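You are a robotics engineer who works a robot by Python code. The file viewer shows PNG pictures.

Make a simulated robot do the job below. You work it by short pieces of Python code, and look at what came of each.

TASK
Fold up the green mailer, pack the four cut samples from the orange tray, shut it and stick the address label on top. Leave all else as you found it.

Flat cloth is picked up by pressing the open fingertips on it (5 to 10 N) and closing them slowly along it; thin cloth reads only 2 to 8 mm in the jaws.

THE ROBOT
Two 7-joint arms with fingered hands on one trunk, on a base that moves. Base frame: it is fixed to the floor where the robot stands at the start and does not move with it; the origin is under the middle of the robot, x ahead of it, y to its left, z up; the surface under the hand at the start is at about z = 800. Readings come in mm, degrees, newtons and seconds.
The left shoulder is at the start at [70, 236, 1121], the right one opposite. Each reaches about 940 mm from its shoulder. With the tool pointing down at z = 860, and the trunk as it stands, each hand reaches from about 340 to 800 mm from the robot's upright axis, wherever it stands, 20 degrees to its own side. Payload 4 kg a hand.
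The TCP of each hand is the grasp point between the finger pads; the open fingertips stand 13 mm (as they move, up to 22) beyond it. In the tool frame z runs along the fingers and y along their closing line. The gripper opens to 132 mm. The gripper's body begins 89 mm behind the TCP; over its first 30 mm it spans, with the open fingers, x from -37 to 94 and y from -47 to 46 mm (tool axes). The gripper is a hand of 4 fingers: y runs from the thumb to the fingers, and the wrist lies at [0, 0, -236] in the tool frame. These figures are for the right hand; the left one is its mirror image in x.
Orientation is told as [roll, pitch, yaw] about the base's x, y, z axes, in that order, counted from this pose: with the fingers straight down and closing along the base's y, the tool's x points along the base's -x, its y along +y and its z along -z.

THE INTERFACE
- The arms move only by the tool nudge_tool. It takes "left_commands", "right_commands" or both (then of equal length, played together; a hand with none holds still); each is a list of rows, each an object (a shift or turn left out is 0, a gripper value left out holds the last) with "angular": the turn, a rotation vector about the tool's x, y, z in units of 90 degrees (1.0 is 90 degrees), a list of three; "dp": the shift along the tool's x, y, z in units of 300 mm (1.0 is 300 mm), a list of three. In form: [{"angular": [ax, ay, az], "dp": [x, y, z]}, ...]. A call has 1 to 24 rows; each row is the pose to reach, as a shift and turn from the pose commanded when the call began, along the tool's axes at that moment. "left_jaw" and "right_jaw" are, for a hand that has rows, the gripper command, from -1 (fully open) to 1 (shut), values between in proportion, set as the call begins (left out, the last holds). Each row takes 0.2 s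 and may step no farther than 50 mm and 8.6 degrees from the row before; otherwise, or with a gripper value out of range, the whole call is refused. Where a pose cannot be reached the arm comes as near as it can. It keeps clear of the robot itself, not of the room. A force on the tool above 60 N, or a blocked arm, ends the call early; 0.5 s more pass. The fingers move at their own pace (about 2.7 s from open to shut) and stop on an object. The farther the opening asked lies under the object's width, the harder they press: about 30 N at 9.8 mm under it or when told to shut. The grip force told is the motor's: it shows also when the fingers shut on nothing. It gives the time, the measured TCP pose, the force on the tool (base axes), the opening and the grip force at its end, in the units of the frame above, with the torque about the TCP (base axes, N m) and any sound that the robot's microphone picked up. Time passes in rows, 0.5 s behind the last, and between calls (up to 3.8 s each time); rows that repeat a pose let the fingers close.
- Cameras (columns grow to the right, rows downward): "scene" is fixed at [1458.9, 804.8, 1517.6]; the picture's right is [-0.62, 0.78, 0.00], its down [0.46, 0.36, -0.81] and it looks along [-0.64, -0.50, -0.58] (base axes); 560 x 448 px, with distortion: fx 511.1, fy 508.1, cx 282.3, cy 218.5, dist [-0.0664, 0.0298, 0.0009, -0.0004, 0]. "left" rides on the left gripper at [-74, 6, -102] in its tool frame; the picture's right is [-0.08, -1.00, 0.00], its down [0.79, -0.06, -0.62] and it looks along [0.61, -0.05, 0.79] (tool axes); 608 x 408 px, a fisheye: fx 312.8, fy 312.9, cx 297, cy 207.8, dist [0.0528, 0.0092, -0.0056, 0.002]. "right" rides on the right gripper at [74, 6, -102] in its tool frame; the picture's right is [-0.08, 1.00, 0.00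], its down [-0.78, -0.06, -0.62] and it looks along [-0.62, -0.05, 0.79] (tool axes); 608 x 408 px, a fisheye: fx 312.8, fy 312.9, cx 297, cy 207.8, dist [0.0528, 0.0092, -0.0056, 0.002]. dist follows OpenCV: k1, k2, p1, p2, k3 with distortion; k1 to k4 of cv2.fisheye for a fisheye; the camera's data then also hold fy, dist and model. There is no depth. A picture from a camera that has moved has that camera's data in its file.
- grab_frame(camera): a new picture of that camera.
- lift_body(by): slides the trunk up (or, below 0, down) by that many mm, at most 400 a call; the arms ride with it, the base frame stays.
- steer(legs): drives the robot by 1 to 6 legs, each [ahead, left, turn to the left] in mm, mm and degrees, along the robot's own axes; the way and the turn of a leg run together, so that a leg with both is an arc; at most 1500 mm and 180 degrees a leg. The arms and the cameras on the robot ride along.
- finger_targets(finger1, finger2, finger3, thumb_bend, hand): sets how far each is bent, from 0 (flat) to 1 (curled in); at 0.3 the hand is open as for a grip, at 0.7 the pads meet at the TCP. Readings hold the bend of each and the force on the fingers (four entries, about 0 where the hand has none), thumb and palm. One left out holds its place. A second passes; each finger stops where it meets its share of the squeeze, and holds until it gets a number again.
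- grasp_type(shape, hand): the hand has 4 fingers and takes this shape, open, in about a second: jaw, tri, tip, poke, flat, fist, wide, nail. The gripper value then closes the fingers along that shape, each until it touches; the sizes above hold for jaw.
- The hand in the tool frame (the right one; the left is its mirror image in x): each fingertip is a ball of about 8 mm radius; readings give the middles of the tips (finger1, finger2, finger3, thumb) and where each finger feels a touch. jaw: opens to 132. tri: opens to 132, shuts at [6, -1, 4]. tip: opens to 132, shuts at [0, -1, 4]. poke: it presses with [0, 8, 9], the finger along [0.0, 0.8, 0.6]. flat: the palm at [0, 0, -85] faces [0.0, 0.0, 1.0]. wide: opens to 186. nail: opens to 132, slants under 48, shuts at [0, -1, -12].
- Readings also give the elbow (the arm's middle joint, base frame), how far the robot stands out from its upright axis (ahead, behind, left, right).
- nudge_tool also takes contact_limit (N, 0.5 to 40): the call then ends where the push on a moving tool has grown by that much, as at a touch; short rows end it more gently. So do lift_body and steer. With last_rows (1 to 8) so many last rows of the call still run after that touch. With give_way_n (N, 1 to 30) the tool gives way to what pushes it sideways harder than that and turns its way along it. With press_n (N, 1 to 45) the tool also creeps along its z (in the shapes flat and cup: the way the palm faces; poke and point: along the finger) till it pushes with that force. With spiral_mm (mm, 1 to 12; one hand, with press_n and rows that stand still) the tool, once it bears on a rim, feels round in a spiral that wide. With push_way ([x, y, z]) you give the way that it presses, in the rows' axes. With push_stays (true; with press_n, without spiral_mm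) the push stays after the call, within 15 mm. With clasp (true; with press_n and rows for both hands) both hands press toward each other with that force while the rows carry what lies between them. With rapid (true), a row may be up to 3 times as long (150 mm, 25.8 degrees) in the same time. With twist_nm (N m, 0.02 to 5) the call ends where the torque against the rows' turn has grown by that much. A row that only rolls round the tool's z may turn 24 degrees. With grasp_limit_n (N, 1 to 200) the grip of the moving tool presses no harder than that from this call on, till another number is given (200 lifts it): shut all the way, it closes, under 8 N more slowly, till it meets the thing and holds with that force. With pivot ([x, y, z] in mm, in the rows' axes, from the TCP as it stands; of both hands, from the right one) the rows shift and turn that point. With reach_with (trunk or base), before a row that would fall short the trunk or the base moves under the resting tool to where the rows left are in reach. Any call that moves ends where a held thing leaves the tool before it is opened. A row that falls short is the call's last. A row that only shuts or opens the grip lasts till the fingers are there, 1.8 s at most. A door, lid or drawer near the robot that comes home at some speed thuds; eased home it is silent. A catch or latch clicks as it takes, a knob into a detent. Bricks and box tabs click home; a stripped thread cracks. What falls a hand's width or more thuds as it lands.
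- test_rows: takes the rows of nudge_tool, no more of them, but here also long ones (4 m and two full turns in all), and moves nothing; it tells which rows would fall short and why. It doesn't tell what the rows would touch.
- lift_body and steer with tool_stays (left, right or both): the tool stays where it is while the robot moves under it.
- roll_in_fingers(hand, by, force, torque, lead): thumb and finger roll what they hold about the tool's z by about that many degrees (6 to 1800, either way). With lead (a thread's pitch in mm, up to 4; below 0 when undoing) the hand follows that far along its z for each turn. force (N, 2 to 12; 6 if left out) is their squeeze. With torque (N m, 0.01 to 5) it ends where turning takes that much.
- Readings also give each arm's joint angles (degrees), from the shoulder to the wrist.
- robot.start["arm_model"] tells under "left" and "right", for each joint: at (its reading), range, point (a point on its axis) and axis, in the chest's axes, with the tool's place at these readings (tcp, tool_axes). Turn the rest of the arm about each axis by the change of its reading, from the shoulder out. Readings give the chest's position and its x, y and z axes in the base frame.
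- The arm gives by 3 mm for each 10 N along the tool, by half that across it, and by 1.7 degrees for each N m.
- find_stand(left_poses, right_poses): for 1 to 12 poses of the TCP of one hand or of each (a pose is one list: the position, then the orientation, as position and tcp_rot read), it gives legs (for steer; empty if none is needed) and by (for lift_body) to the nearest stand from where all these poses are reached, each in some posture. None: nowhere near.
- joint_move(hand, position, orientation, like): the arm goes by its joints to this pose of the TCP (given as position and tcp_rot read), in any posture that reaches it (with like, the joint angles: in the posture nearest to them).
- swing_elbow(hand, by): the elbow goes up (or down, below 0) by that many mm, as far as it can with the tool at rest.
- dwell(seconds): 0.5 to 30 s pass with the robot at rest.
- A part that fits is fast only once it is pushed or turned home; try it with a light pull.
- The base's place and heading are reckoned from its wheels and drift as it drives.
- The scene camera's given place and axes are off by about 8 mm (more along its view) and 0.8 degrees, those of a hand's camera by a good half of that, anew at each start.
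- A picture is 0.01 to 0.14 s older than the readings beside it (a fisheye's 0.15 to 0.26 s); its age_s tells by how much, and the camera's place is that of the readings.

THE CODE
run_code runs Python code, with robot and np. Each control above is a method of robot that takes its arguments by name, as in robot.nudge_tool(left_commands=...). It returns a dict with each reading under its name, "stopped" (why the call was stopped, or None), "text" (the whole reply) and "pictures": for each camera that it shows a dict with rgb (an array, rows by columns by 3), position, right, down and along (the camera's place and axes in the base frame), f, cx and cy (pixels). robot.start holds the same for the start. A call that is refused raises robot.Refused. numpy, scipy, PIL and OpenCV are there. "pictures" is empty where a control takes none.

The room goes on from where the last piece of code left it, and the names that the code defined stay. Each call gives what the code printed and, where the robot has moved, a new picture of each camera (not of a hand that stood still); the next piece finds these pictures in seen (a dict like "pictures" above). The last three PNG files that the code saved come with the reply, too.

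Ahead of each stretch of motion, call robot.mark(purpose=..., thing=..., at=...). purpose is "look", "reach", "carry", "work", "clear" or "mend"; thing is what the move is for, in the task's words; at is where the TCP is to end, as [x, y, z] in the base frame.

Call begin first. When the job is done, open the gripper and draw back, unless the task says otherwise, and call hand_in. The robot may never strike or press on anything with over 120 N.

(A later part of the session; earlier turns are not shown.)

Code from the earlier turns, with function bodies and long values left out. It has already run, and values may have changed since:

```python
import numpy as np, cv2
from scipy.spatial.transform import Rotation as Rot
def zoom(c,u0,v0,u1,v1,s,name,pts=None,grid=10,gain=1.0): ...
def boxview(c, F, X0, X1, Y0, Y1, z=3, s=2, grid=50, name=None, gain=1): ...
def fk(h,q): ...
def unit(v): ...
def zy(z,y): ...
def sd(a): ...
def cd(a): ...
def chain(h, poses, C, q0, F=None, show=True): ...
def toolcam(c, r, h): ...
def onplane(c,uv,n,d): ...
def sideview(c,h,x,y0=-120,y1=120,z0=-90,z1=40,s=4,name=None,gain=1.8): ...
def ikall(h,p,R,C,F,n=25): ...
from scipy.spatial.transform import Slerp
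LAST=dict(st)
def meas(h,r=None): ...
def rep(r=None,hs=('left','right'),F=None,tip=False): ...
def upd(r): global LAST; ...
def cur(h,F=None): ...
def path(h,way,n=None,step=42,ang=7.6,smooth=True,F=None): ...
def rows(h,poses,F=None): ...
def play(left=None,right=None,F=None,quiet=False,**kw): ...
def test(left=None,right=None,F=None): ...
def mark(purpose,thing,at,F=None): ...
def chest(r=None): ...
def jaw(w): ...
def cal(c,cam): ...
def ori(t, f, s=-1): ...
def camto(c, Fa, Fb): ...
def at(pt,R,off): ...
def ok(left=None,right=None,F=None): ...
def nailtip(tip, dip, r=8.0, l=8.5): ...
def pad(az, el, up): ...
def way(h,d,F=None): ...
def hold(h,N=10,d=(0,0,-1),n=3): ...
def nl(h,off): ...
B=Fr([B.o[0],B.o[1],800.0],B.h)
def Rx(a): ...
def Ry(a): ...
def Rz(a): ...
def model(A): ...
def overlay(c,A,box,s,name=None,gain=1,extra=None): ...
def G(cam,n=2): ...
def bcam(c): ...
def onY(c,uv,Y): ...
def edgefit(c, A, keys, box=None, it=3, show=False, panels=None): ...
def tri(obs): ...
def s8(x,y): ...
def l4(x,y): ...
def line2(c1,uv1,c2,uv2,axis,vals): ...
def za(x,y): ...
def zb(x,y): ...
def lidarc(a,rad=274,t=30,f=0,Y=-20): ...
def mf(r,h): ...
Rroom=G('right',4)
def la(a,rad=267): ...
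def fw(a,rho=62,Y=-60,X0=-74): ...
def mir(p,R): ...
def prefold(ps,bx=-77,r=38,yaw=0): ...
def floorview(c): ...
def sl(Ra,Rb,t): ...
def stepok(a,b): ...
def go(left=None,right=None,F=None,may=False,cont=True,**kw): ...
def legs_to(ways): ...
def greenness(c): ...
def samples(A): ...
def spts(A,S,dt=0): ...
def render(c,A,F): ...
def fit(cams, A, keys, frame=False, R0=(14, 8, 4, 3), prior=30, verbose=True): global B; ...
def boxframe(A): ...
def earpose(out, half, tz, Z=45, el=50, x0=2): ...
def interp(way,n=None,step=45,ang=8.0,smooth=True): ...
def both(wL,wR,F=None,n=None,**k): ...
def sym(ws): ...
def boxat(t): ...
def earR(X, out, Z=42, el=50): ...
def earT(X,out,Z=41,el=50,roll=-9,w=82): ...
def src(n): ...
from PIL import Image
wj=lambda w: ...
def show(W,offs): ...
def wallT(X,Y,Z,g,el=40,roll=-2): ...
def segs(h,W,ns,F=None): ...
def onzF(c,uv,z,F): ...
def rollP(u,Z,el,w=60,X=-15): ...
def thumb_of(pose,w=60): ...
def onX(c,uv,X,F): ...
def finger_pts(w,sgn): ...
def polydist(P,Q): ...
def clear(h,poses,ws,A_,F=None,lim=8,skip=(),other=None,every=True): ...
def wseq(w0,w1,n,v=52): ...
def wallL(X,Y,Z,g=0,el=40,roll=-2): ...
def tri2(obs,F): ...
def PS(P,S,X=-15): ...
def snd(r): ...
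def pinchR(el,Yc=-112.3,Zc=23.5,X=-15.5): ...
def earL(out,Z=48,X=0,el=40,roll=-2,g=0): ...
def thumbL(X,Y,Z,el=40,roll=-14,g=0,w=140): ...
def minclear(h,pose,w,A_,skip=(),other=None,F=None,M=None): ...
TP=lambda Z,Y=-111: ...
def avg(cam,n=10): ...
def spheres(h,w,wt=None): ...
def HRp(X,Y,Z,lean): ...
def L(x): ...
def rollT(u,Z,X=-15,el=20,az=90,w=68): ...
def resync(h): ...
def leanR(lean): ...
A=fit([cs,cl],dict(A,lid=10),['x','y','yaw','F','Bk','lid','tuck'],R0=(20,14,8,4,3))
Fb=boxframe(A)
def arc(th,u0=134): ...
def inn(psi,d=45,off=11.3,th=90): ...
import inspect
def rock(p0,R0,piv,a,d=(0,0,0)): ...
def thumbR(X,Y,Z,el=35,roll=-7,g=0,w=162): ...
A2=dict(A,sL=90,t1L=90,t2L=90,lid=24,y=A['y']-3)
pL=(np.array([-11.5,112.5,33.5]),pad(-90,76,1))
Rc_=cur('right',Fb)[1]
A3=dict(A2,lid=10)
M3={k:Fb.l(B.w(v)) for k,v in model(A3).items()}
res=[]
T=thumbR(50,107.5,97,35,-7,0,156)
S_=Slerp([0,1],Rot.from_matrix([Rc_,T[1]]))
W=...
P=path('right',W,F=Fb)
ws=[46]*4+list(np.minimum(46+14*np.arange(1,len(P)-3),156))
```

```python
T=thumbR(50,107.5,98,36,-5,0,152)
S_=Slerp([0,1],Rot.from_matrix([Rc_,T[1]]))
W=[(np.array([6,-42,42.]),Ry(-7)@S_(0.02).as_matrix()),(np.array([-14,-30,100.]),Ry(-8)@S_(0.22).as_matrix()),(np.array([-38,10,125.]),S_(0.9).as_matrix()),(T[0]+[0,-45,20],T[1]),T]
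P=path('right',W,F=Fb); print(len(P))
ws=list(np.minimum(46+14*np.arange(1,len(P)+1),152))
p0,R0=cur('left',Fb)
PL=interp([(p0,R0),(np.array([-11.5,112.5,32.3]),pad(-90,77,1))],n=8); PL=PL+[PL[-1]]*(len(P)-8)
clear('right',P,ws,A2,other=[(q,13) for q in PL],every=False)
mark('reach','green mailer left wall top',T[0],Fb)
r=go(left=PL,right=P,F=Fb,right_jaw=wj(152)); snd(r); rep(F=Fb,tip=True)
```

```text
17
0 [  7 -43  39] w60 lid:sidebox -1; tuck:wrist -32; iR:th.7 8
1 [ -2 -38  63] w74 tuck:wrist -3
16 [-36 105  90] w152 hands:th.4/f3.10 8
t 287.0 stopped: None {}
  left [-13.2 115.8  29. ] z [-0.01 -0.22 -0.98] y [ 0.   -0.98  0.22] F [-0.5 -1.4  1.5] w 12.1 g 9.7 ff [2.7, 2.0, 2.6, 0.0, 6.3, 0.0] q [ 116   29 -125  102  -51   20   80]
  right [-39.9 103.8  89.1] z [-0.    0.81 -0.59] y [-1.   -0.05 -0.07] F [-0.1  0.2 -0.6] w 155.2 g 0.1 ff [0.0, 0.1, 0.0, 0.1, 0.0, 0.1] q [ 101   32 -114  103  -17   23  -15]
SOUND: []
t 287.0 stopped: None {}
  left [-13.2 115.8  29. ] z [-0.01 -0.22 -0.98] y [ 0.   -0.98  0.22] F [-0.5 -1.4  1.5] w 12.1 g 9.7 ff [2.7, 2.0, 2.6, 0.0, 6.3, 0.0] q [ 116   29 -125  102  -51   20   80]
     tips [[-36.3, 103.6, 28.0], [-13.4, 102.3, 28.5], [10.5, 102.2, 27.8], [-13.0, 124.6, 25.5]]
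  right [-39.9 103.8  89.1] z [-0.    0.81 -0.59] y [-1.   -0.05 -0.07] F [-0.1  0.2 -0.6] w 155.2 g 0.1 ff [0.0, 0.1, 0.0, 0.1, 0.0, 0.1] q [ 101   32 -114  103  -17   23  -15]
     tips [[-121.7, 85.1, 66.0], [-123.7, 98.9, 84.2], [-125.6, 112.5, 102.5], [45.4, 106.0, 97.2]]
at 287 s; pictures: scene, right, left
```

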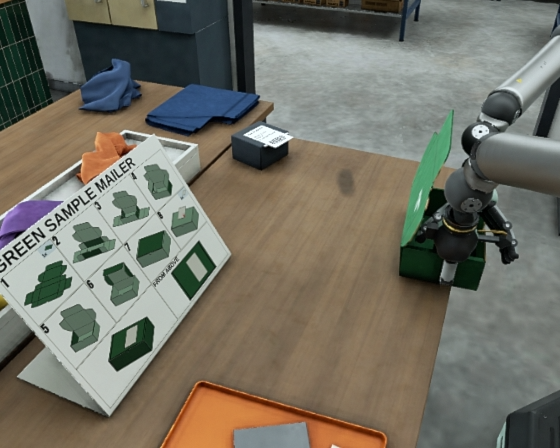

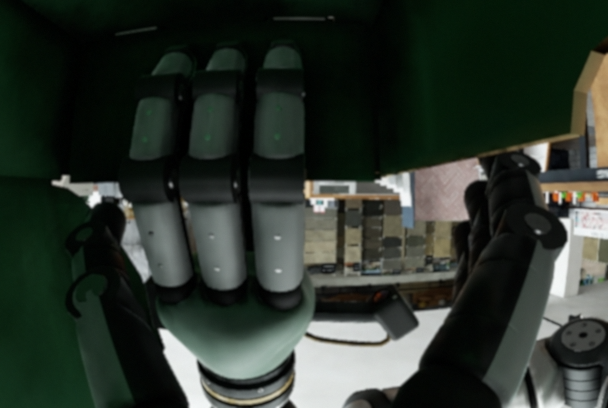

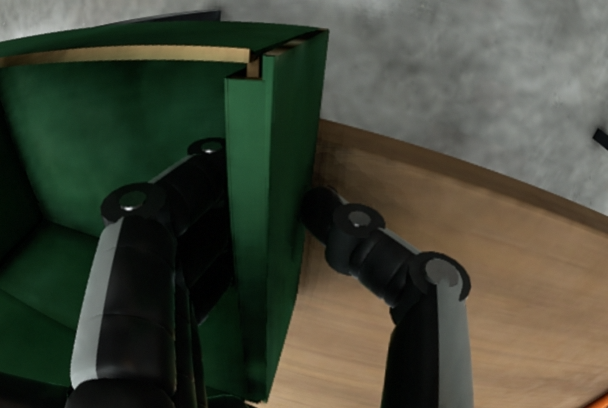

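```python
cr=G('right',8); cl=G('left',8)
zoom(cr,40,0,420,260,3,'r.png',gain=2.2)
print(Fb.l(cr['position']))
for uv in [(117,34),(157,29),(274,18),(333,18)]: print(uv,onzF(cr,uv,3.5,Fb).round(1))
for uv in [(225,80),(262,82),(245,400),(262,400)]: print(uv,onzF(cl,uv,81,Fb).round(1))
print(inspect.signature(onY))
zoom(cl,200,290,320,408,6,'l.png',gain=2);
```

```text
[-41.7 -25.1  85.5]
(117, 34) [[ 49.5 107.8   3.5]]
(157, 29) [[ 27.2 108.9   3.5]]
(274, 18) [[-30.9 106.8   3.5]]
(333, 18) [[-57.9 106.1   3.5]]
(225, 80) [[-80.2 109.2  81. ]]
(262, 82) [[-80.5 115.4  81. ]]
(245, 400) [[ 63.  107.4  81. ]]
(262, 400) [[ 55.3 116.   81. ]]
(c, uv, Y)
at 287 s; pictures: r.png, l.png
```

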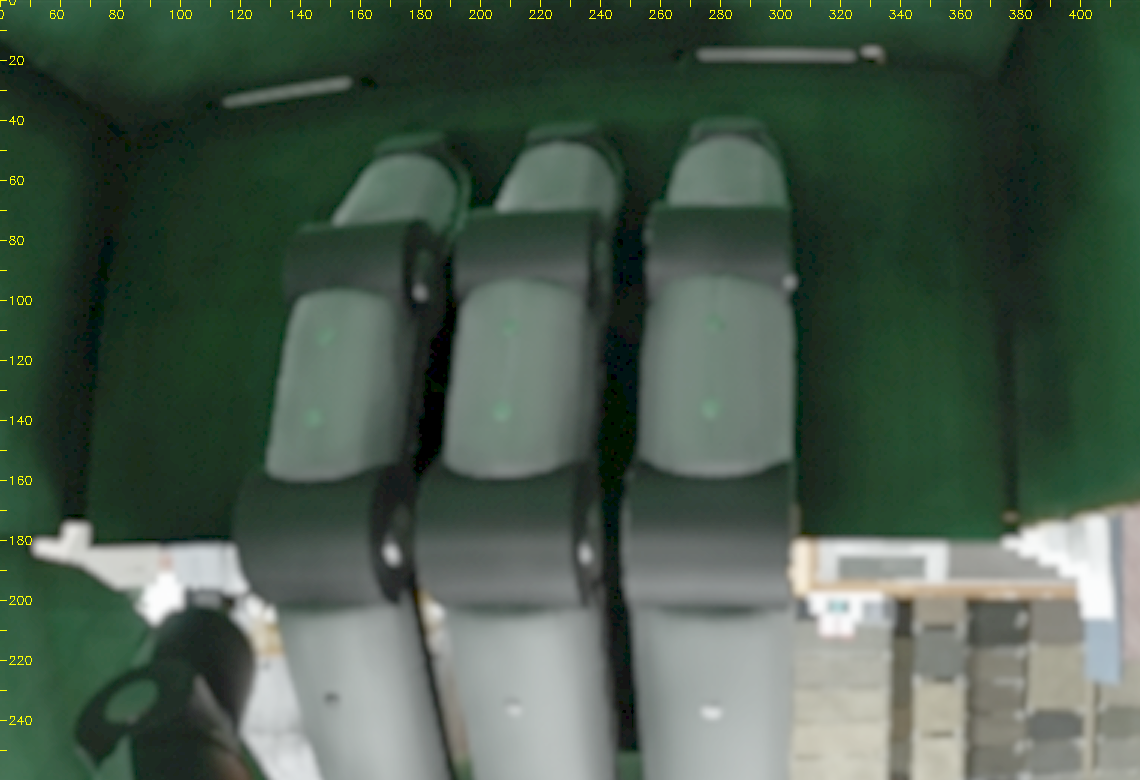

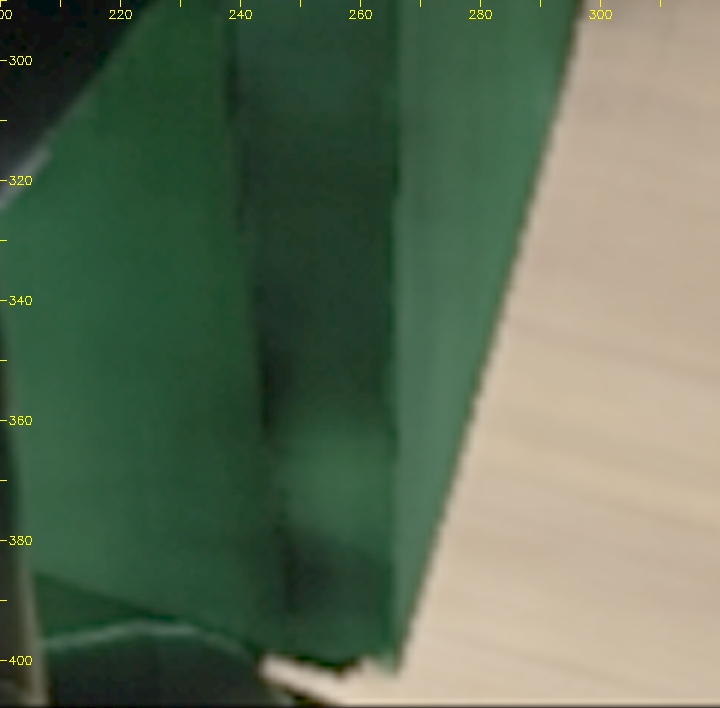

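```python
p0,R0=cur('right',Fb)
T=(p0+[2.5,4,-5],R0)
mark('work','green mailer left wall top',T[0]+[0,0,-6],Fb)
r=go(right=[(p0+[2,3.5,-2],R0),T],F=Fb)
r=go(right=[T]*8,F=Fb,press_n=32,push_way=way('right',(0,0,-1),Fb),may=True); snd(r); rep(F=Fb,tip=True)
```

```text
t 287.7 stopped: None {}
  right [-36.4 108.   83.4] z [-0.    0.81 -0.59] y [-1.   -0.05 -0.07] F [-0.4 -0.3 -0.2] w 155.2 g 0.1 ff [0.0, 0.1, 0.0, 0.0, 0.0, 0.0] q [ 101   30 -116  102  -16   23  -15]
t 289.8 stopped: None {'heard': 'click, click'}
  right [-37.2 108.2  68.8] z [ 0.05  0.81 -0.58] y [-0.99 -0.05 -0.15] F [-9.8 -1.8 31.6] w 152.2 g 4.7 ff [6.2, 0.0, 0.0, 0.0, 25.7, 0.1] q [  99   31 -116  102  -14   19  -20]
SOUND: ['heard: click, click']
t 289.8 stopped: None {'heard': 'click, click'}
  left [-14.7 116.5  30.3] z [-0.   -0.22 -0.98] y [ 0.   -0.98  0.22] F [3.9 0.7 0.1] w 12.7 g 9.5 ff [2.8, 1.6, 2.1, 0.0, 6.6, 0.0] q [ 115   28 -125  102  -51   20   80]
     tips [[-37.6, 104.2, 29.6], [-14.8, 104.2, 29.7], [8.0, 103.8, 29.5], [-14.4, 126.3, 26.1]]
  right [-37.2 108.2  68.8] z [ 0.05  0.81 -0.58] y [-0.99 -0.05 -0.15] F [-9.8 -1.8 31.6] w 152.2 g 4.7 ff [6.2, 0.0, 0.0, 0.0, 25.7, 0.1] q [  99   31 -116  102  -14   19  -20]
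     tips [[-118.8, 88.8, 38.8], [-120.4, 103.6, 57.0], [-123.7, 117.1, 75.3], [50.3, 109.3, 84.0]]
at 290 s; pictures: scene, right
```

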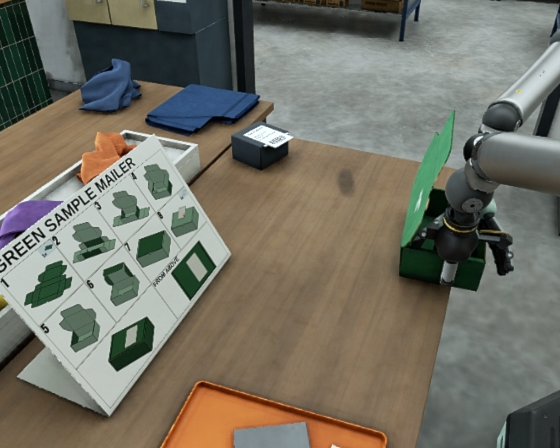

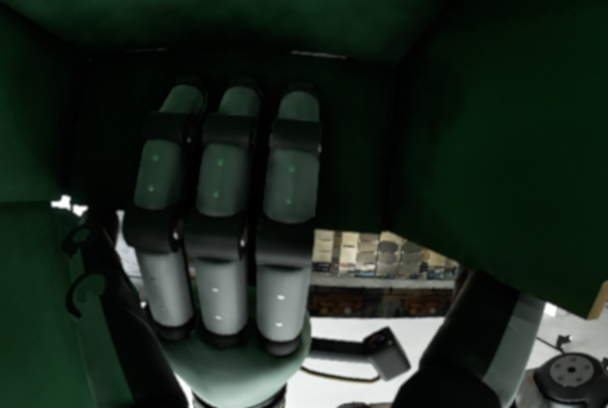

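```python
R1=thumbR(50,107.5,98,36,-5,0,152)[1]
P=path('right',[(np.array([-37,106,90.]),R1),(np.array([-38,45,118.]),R1)],F=Fb,n=4)
A2=dict(A2,y=A['y']+2)
Lp=[(cur('left',Fb),13)]
clear('right',P,152,A2,other=Lp,every=False)
R2=zy([0,cd(25),-sd(25)],[-1,0,0])
P2=interp([P[-1],(np.array([-55,-30,160.]),R1),(np.array([-75,-130,200.]),R1),(np.array([-60,-250,230.]),R2)])
clear('right',P2,[max(60,152-14*(i+1)) for i in range(len(P2))],A2,other=Lp,every=False); print(len(P),len(P2))
mark('clear','green mailer',P2[-1][0],Fb)
r=go(right=P,F=Fb); r=go(right=P2,F=Fb,right_jaw=wj(60)); snd(r)
```

```text
0 [-37 107  87] w152 hands:th.4/f3.10 9
1 [-38  92 105] w152 tuck:wrist 7
4 8
t 290.8 stopped: stopped in row 3 (right hand): the held thing left the tool; the commanded pose is now the measured one {}
  right [-37.7 101.1  80.1] z [ 0.02  0.8  -0.61] y [-1.   -0.04 -0.08] F [-0.6  0.4  0.7] w 150.5 g 0.0 ff [0.1, 0.0, 0.0, 0.0, 0.0, 0.1] q [ 101   32 -115  103  -18   21  -17]
t 291.9 stopped: None {}
  right [-38.   43.7 117.9] z [ 0.    0.81 -0.58] y [-1.   -0.05 -0.07] F [ 0.2 -0.1 -0.3] w 150.3 g 0.1 ff [0.0, 0.1, 0.0, 0.0, 0.0, 0.0] q [ 106   40 -116  106  -18   29  -17]
t 294.0 stopped: None {}
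  right [ -62.4 -252.1  228.1] z [ 0.    0.91 -0.42] y [-1.  0.  0.] F [-1.  -1.1 -0.1] w 66.3 g 0.1 ff [0.0, 0.0, 0.0, 0.0, 0.0, 0.1] q [ 122   68 -123   91  -42   70  -41]
SOUND: []
at 294 s; pictures: scene, right
```

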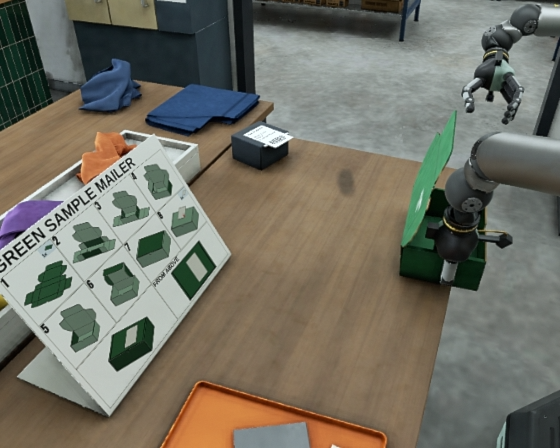

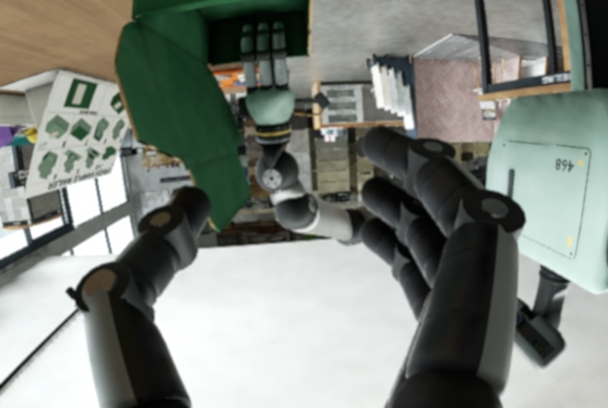

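```python
cr=G('right',6); cl=G('left',6); cs=G('scene',4)
Image.fromarray(cr['rgb'][::-1,::-1]).resize((1216,816),Image.BICUBIC).save('r.png')
Image.fromarray(Rroom['rgb'][::-1,::-1]).resize((1216,816),Image.BICUBIC).save('a.png')
Image.fromarray(cl['rgb']).resize((1216,816),Image.BICUBIC).save('l.png')
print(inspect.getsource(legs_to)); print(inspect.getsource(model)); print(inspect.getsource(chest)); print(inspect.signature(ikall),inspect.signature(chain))
```

```text
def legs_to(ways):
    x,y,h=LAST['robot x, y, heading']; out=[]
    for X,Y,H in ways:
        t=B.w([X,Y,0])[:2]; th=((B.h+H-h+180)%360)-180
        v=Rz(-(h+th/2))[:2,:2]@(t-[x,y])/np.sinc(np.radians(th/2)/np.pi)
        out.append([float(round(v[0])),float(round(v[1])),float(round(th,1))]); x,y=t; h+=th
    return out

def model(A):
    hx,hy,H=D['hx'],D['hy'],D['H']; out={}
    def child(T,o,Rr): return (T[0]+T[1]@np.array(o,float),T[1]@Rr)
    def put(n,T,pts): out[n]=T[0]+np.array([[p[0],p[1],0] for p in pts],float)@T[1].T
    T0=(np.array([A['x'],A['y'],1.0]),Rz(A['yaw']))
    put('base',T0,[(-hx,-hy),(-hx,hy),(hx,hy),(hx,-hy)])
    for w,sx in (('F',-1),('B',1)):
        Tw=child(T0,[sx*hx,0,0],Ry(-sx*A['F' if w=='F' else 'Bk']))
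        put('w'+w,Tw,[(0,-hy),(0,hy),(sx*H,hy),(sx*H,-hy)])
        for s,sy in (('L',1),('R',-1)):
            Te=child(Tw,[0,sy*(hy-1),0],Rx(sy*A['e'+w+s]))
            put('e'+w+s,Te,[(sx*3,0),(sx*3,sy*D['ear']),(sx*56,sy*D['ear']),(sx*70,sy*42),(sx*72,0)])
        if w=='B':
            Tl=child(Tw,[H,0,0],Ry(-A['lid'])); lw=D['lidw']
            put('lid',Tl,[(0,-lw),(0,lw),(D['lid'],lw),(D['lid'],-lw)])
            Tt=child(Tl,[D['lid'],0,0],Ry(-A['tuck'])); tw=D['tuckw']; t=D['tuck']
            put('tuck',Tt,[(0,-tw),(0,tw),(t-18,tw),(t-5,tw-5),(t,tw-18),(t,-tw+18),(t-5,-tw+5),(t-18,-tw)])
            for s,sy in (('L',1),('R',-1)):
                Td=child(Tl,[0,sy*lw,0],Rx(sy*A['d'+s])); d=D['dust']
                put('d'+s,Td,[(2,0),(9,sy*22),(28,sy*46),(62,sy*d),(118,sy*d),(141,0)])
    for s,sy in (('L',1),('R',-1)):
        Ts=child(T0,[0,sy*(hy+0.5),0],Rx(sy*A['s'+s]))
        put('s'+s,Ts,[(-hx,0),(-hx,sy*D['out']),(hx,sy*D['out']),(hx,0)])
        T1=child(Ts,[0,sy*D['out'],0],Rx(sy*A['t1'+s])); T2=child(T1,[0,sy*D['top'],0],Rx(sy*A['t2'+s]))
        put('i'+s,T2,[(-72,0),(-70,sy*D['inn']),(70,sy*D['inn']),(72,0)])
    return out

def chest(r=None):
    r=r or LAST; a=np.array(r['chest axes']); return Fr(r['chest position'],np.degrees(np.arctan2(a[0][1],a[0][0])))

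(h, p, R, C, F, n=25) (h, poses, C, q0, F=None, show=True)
at 294 s; pictures: r.png, a.png, l.png
```

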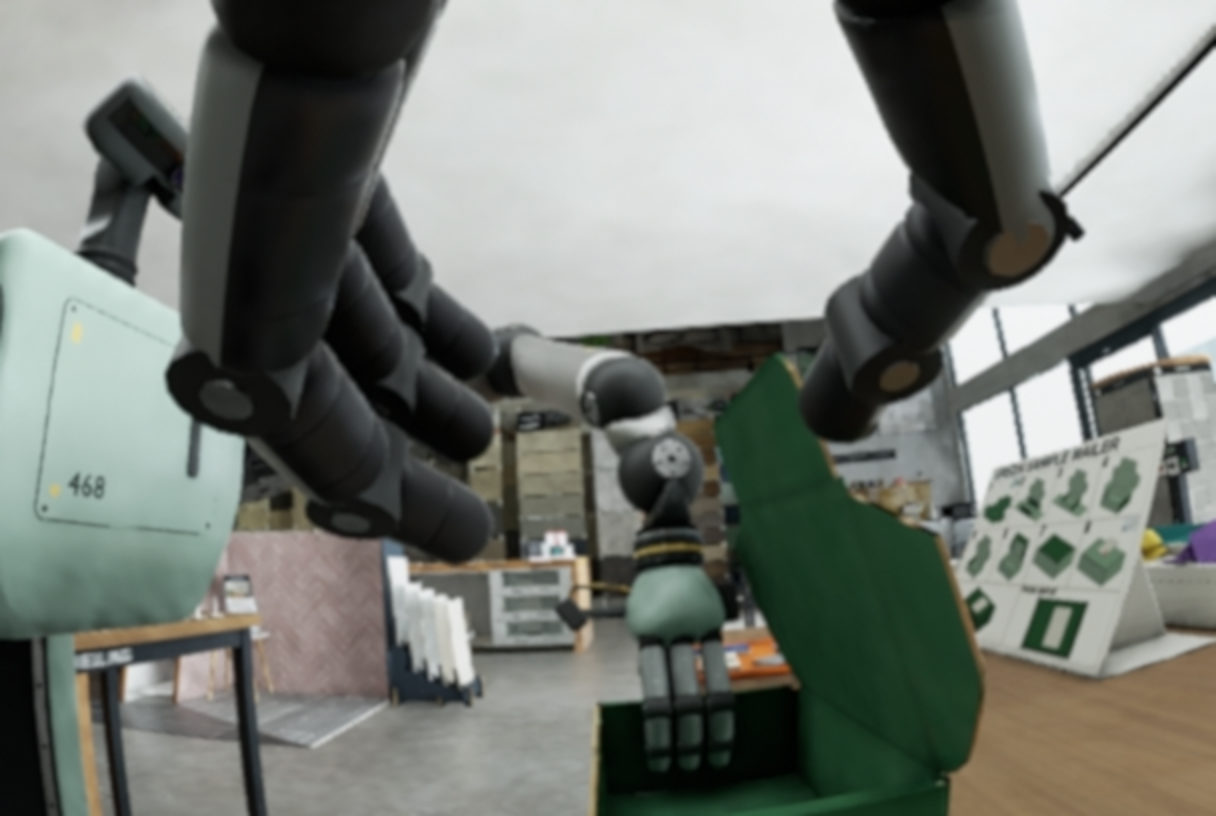

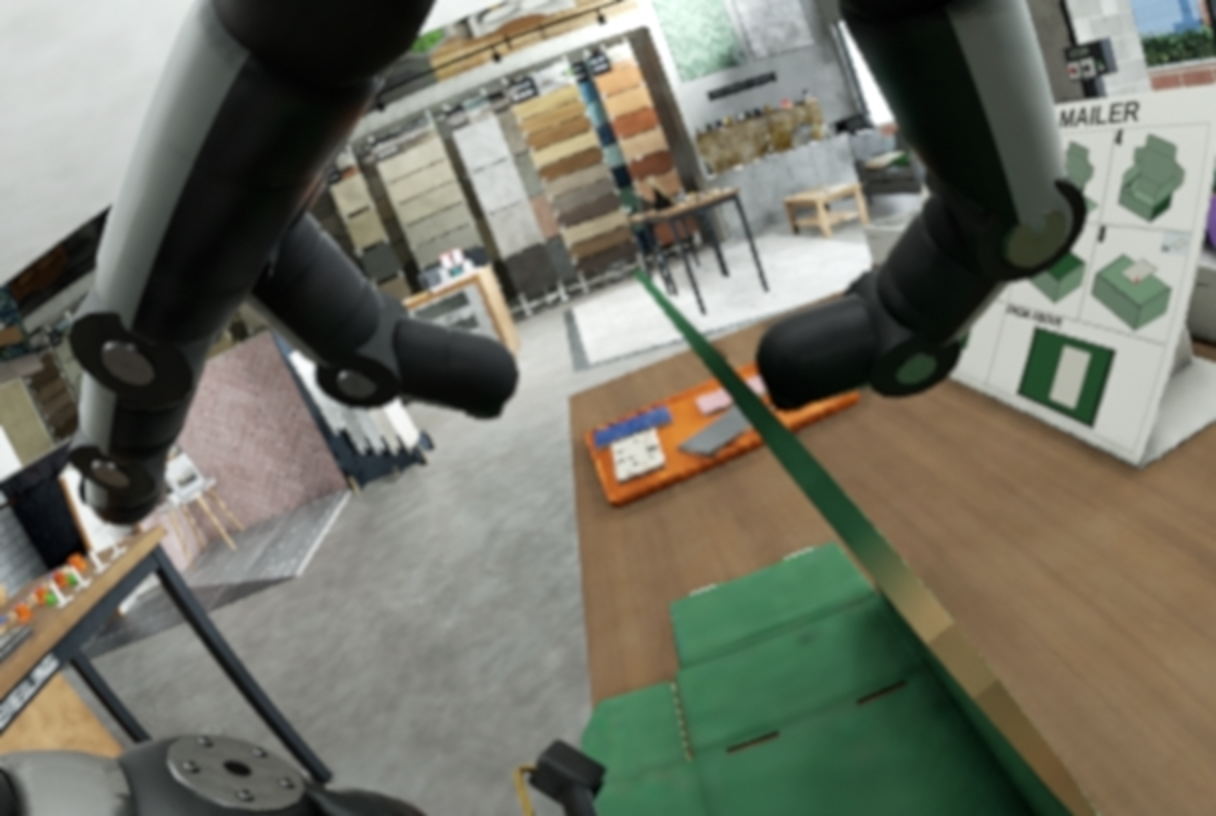

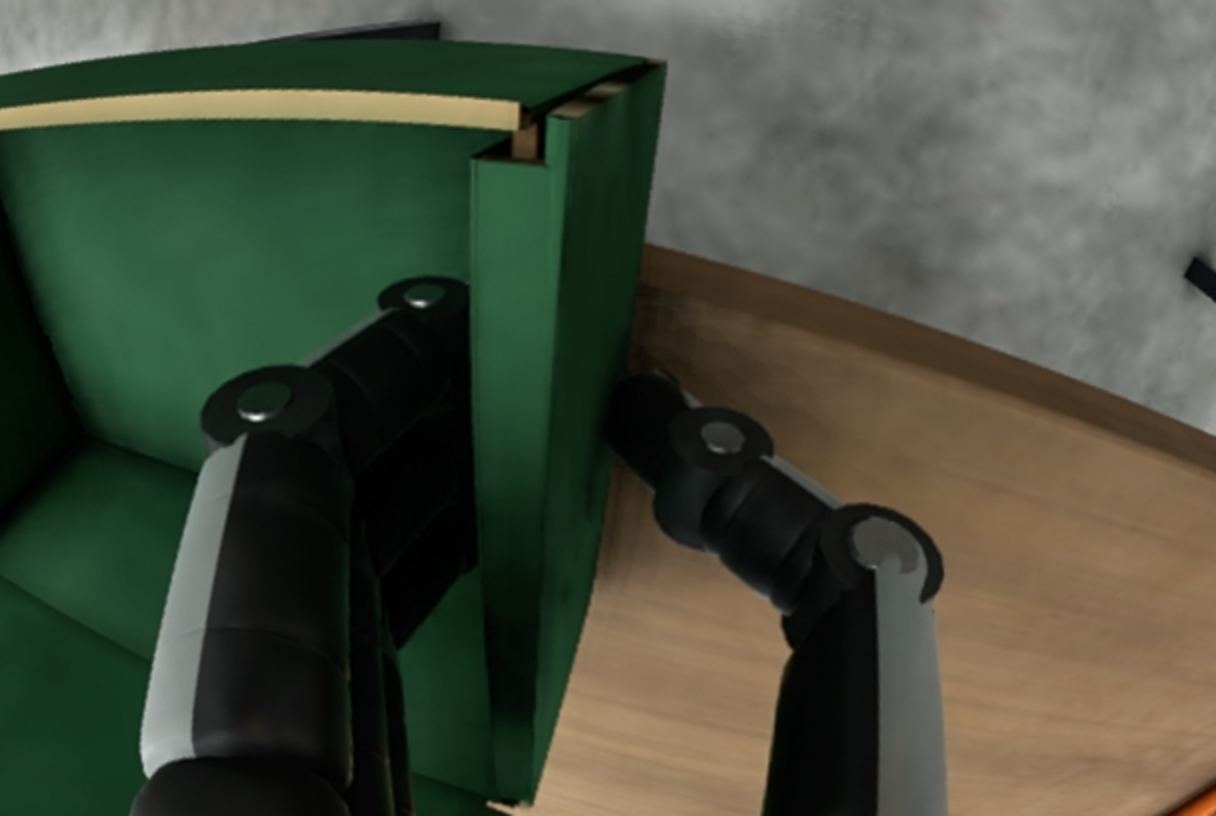

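```python
un=lambda u,v:(607-(u-0.5)/2,407-(v-0.5)/2)
print('leg foot',onzF(Rroom,un(325,780),-800,B))
print('corner',tri2([(Rroom,un(163,527)),(cr,un(257,614))],B))
for nm,pts in dict(tray=[(586,430),(612,503),(858,398)],white=[(610,445),(657,430),(665,463),(617,478)],blue=[(594,432),(668,407),(671,420),(596,445)],pink=[(696,398),(702,412),(762,378)],grey=[(682,447),(708,456),(752,425),(735,407)],table=[(570,398)]).items():
    print(nm,onzF(Rroom,[un(*p) for p in pts],12,B).round(0).tolist())
print(B.l([*LAST['robot x, y, heading'][:2],800]),LAST['robot x, y, heading'][2]-B.h, B.l(LAST['left_elbow']),B.l(LAST['right_elbow']))
zoom(cs,150,370,410,448,4,'s.png');
print(onzF(cs,[(234,430),(306,422),(332,446)],12,B))
```

```text
leg foot [[-1242.5  1036.8  -800. ]]
corner [-1376.6  1238.7    14.4]
tray [[-126.0, 733.0, 12.0], [-105.0, 477.0, 12.0], [194.0, 498.0, 12.0]]
white [[-95.0, 641.0, 12.0], [-30.0, 632.0, 12.0], [-36.0, 526.0, 12.0], [-94.0, 534.0, 12.0]]
blue [[-114.0, 712.0, 12.0], [-4.0, 699.0, 12.0], [-8.0, 648.0, 12.0], [-114.0, 660.0, 12.0]]
pink [[37.0, 693.0, 12.0], [33.0, 634.0, 12.0], [130.0, 672.0, 12.0]]
grey [[-11.0, 551.0, 12.0], [11.0, 502.0, 12.0], [74.0, 537.0, 12.0], [72.0, 609.0, 12.0]]
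table [[-150.0, 924.0, 12.0]]
[-652.2  -40.6    0. ] 3.044494434039251 [-308.   359.1  447.4] [-416.  -574.2  395.4]
[[105.4 551.6  12. ]
 [ 14.6 495.7  12. ]
 [-33.9 515.9  12. ]]
at 294 s; pictures: s.png
```

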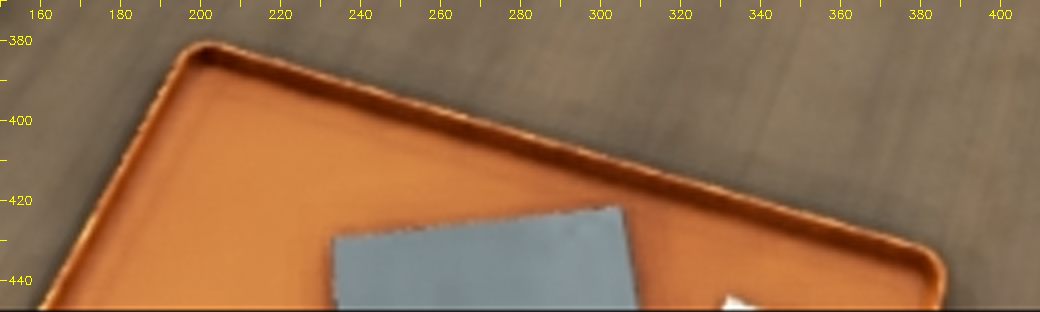

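```python
p0,R0=cur('left',Fb); print(p0)
mark('carry','green mailer',B.w([60,345,30])*0+np.array([60,345,30]),B)
r=go(left=[(p0,R0),(p0,R0),(p0+[3,0,5],R0),(p0+[10,2,12],R0),(p0+[16,4,16],R0)],F=Fb,left_jaw=1,grasp_limit_n=200)
cs=G('scene',4); zoom(cs,360,90,530,310,4,'s.png',gain=1.3)
print(legs_to([(-480,230,3.0)]))
```

```text
[-13.1 116.   28.6]
t 295.6 stopped: None {}
  left [  1.6 117.5  43.3] z [-0.01 -0.21 -0.98] y [ 0.   -0.98  0.21] F [-0.6 -0.5 -0.2] w 10.6 g 30.1 ff [8.8, 7.7, 9.5, 0.0, 25.9, 0.1] q [ 116   28 -125   99  -52   23   78]
[[186.0, 261.0, -0.0]]
at 296 s; pictures: scene, right, left, s.png
```

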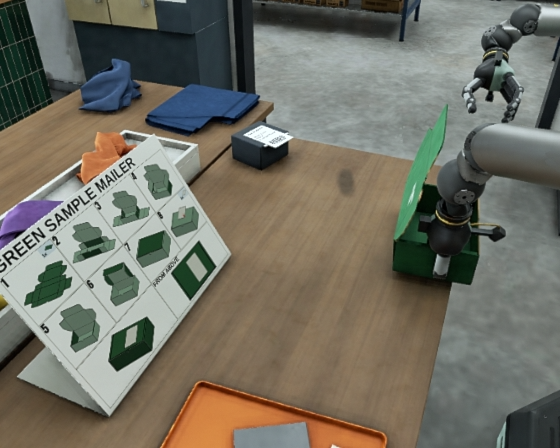

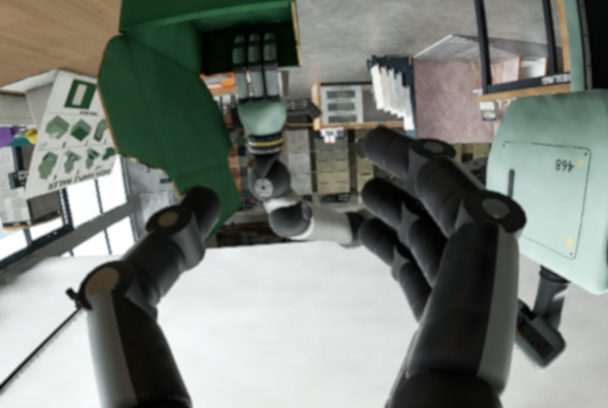

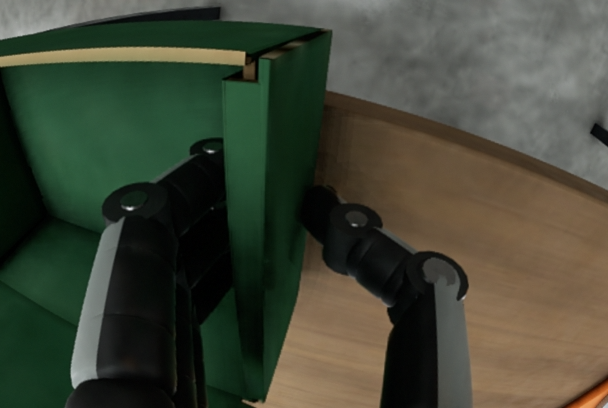

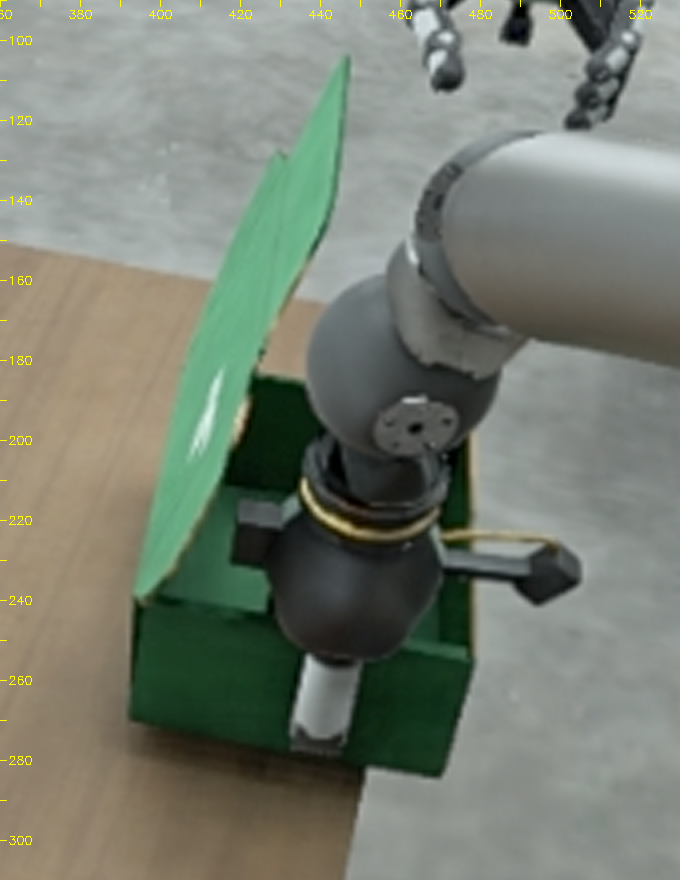

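```python
mark('carry','green mailer',[75,365,43],B)
r=upd(robot.steer(legs=legs_to([(-490,225,3.0)]))); resync('left'); resync('right'); rep(F=B)
print(B.l([*LAST['robot x, y, heading'][:2],800]),LAST['robot x, y, heading'][2]-B.h)
```

```text
t 298.2 stopped: None {}
  left [ 55.4 351.2  43.1] z [ 0.02 -0.21 -0.98] y [ 0.13 -0.97  0.21] F [ 0.2  0.1 -0.8] w 10.6 g 30.0 ff [8.9, 7.7, 9.4, 0.0, 25.9, 0.1] q [ 116   28 -125   99  -52   23   78]
  right [ 39.7 -23.1 228.3] z [-0.12  0.9  -0.42] y [-0.99 -0.13  0.  ] F [ 0.1 -0.1  0.1] w 59.8 g 0.0 ff [0.1, 0.0, 0.1, 0.0, 0.0, 0.0] q [ 122   68 -123   91  -42   70  -41]
[-500.8  214.5    0. ] 2.9444944340392567
at 298 s; pictures: scene, right, left
```

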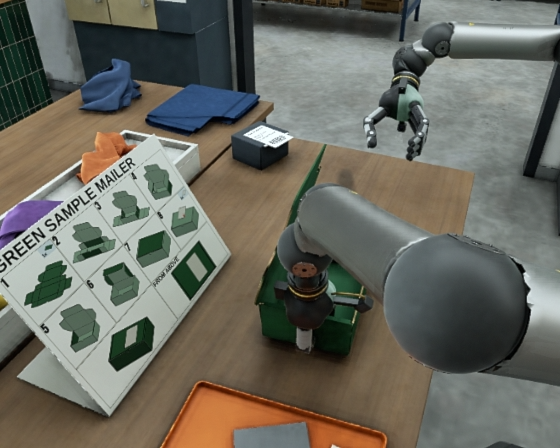

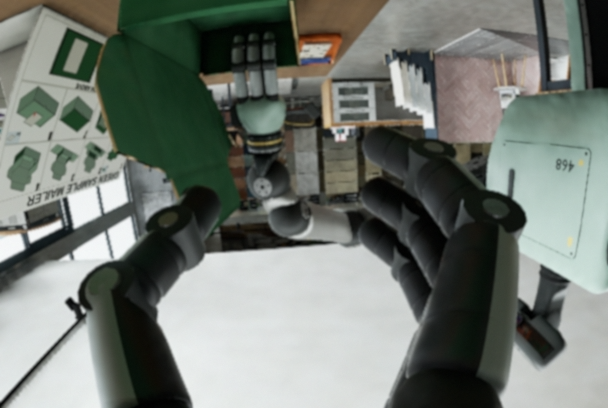

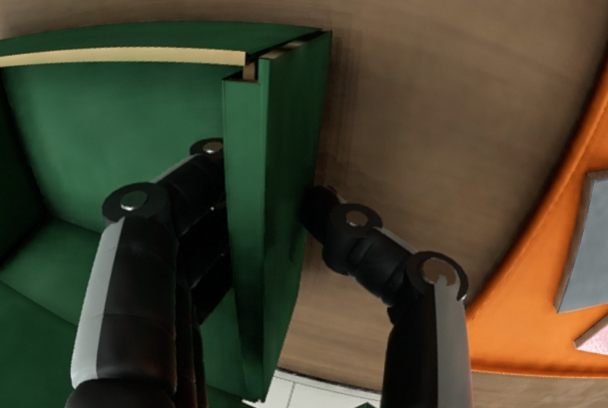

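```python
p0,R0=cur('left',B); R1=Rz(-4.7)@R0
P=path('left',[(np.array([43,337,37.]),R1),(np.array([40,334,28.3]),R1)],F=B,n=5)
mark('carry','green mailer',P[-1][0],B)
r=go(left=P,F=B)
cs=G('scene',4); cr=G('right',4); cl=G('left',4)
A=dict(A,x=60,y=220,yaw=3,F=89,Bk=85,lid=22,sL=90,t1L=90,t2L=90)
Bold=B
A=fit([cs,cr,cl],A,['x','y','yaw','F','Bk','lid','tuck','dL','dR'],frame=True,R0=(20,14,8,4,3))
cs=G('scene',4)
overlay(cs,A,(220,120,420,380),3.5,'s.png',gain=1.3); overlay(cr,A,(0,0,400,260),3,'r.png',gain=1.5); overlay(cl,A,(0,0,608,408),2,'l.png',gain=1.5); rep(F=boxframe(A),tip=True)
```

```text
t 300.2 stopped: None {}
  left [ 40.4 334.   30.3] z [ 0.   -0.21 -0.98] y [ 0.06 -0.98  0.21] F [-0.2  0.1  0.2] w 10.6 g 30.4 ff [8.6, 7.6, 9.5, 0.1, 25.6, 0.0] q [ 115   27 -125  101  -51   21   76]
{'x': 67.4, 'y': 225.5, 'yaw': 6.4, 'F': 94.0, 'Bk': 82.3, 'lid': 22.2, 'tuck': 14.7, 'dL': 0.1, 'dR': 1.6} n [89, 83, 60] rms 0.90 [-25.   -3.6  -3.1   1.2]
t 300.2 stopped: None {}
  left [ -7.3 116.6  30.3] z [-0.01 -0.21 -0.98] y [-0.   -0.98  0.21] F [-0.2  0.1  0.2] w 10.6 g 30.4 ff [8.6, 7.6, 9.5, 0.1, 25.6, 0.0] q [ 115   27 -125  101  -51   21   76]
     tips [[-30.6, 104.5, 29.1], [-6.9, 105.0, 28.3], [15.5, 104.9, 28.5], [-6.5, 125.3, 26.1]]
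  right [ -28.4 -240.7  227.9] z [-0.07  0.91 -0.42] y [-1.   -0.07  0.  ] F [-0.4 -0.4  0.5] w 59.8 g 0.0 ff [0.0, 0.1, 0.0, 0.0, 0.1, 0.0] q [ 122   68 -123   91  -42   70  -41]
     tips [[-66.1, -248.0, 204.7], [-66.2, -238.4, 225.9], [-67.3, -228.6, 246.9], [11.6, -234.4, 226.2]]
at 300 s; pictures: scene, left, s.png, r.png, l.png
```

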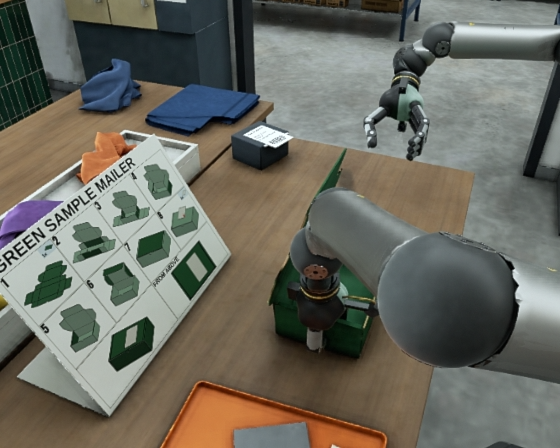

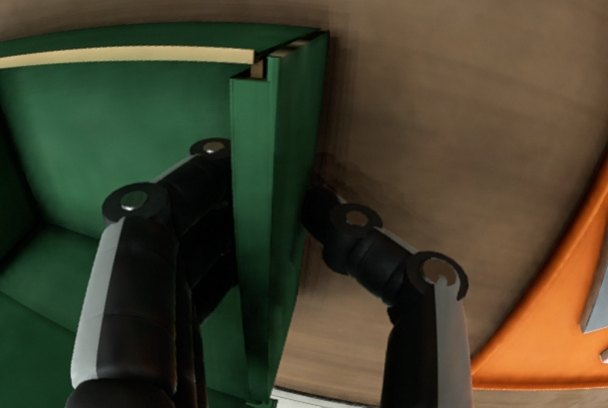

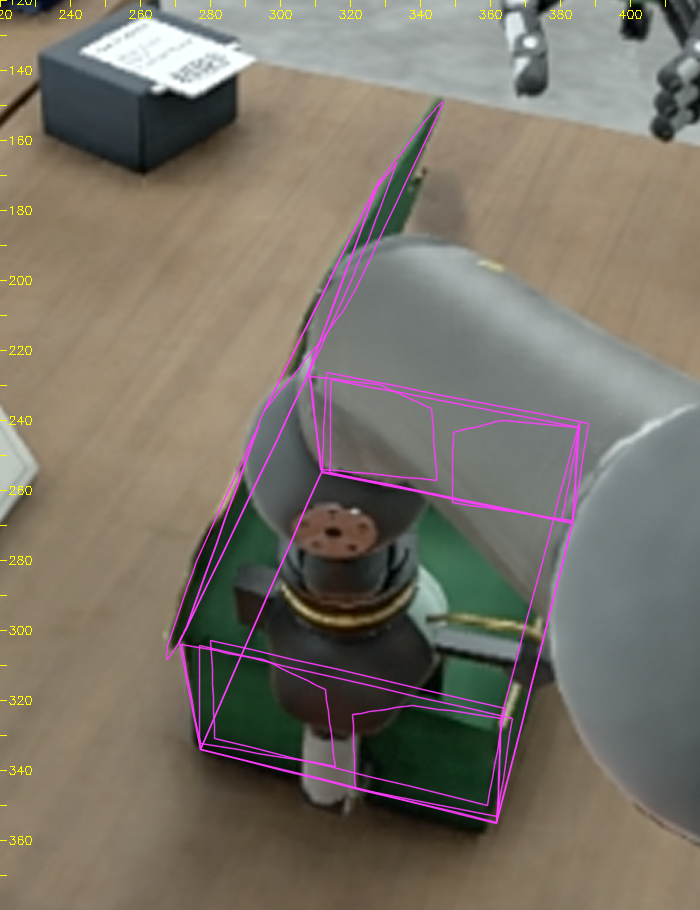

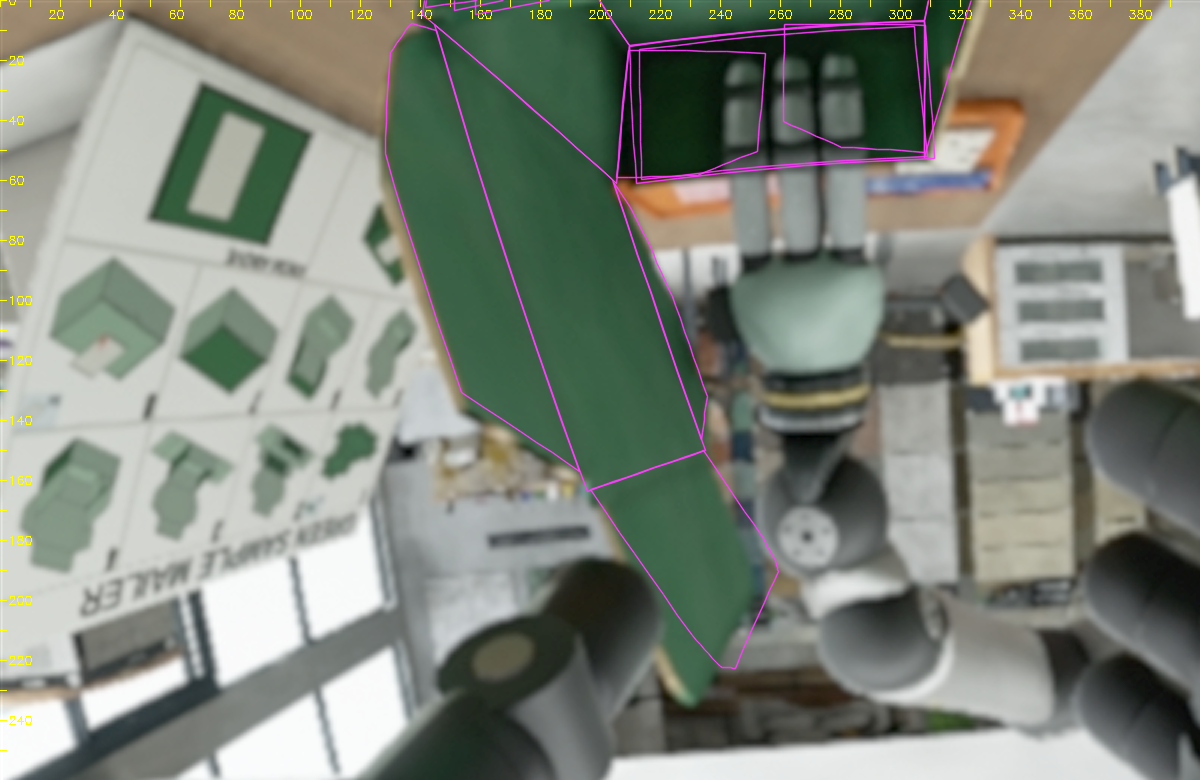

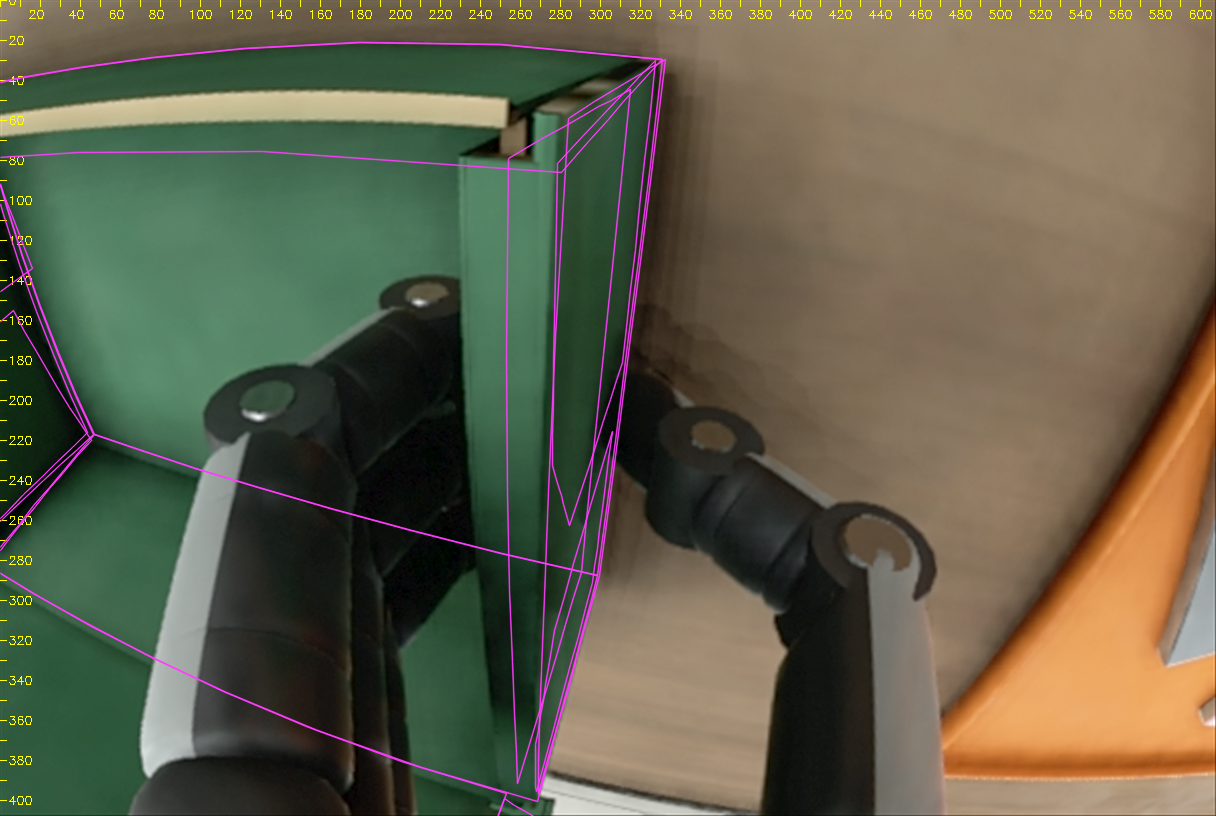

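```python
A.update(F=89,tuck=12); Fb=boxframe(A)
print('scene grey',onzF(cs,[(234,430),(306,422)],12,B).round(1),'left cam',onzF(cl,[(582,332)],12,B).round(1))
def HLv(X,Y,Z,yaw,lean=0): return (np.array([X,Y,Z],float),Rz(yaw)@zy([sd(lean),0,-cd(lean)],[0,-1,0]))
p0,R0=cur('left',Fb)
toF=lambda T,F=None:((F or Fb).l(B.w(T[0])),(F or Fb).R.T@B.R@T[1])
Tg=toF(HLv(10,545,150,25))
P=path('left',[(p0+[0,0,1],R0),(p0+[-18,0,35],R0),(p0+[-32,12,85],Rz(4)@R0),(np.array([-45,210,145.]),Rz(12)@pad(-90,84,1)),Tg],F=Fb)
P=[(p0,R0)]+P
clear('left',P,[min(88,11+14*(i+1)) for i in range(len(P))],A,every=True); print(ok(left=P,F=Fb))
```

```text
scene grey [[105.4 551.6  12. ]
 [ 14.6 495.7  12. ]] left cam [[ 94.8 554.   12. ]]
0 [ -8 117  28] w25 iL:f1.0 5
1 [-25 117  61] w39 
2 [-36 122  96] w53 
3 [-42 143 125] w67 
4 [-44 178 139] w81 
5 [-45 214 145] w88 
6 [-41 252 148] w88 
7 [-33 288 149] w88 
8 [-21 324 150] w88 
True
at 300 s; pictures: scene
```

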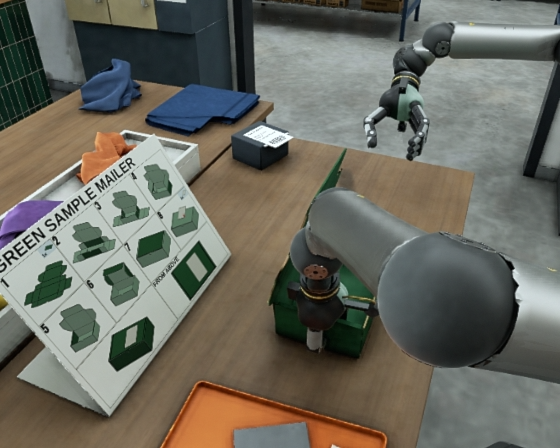

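```python
P=[P[0],(p0+[-1,0,3],R0)]+P[1:]
mark('reach','grey sample',P[-1][0],Fb)
r=go(left=P,F=Fb,left_jaw=wj(88)); snd(r)
cl=G('left',6); Image.fromarray(cl['rgb']).resize((1216,816),Image.BICUBIC).save('l.png')
boxview(cl,B,-140,220,440,760,z=12,s=2.5,grid=50,name='b.png');
```

```text
t 305.3 stopped: None {}
  left [-20.9 324.4 151.9] z [-0. -0. -1.] y [ 0.32 -0.95  0.  ] F [-0.2  0.1  0.4] w 85.8 g 0.1 ff [0.0, 0.0, 0.1, 0.1, 0.0, 0.1] q [ 136   42 -134  103  -74   30   71]
SOUND: []
at 305 s; pictures: scene, left, l.png, b.png
```

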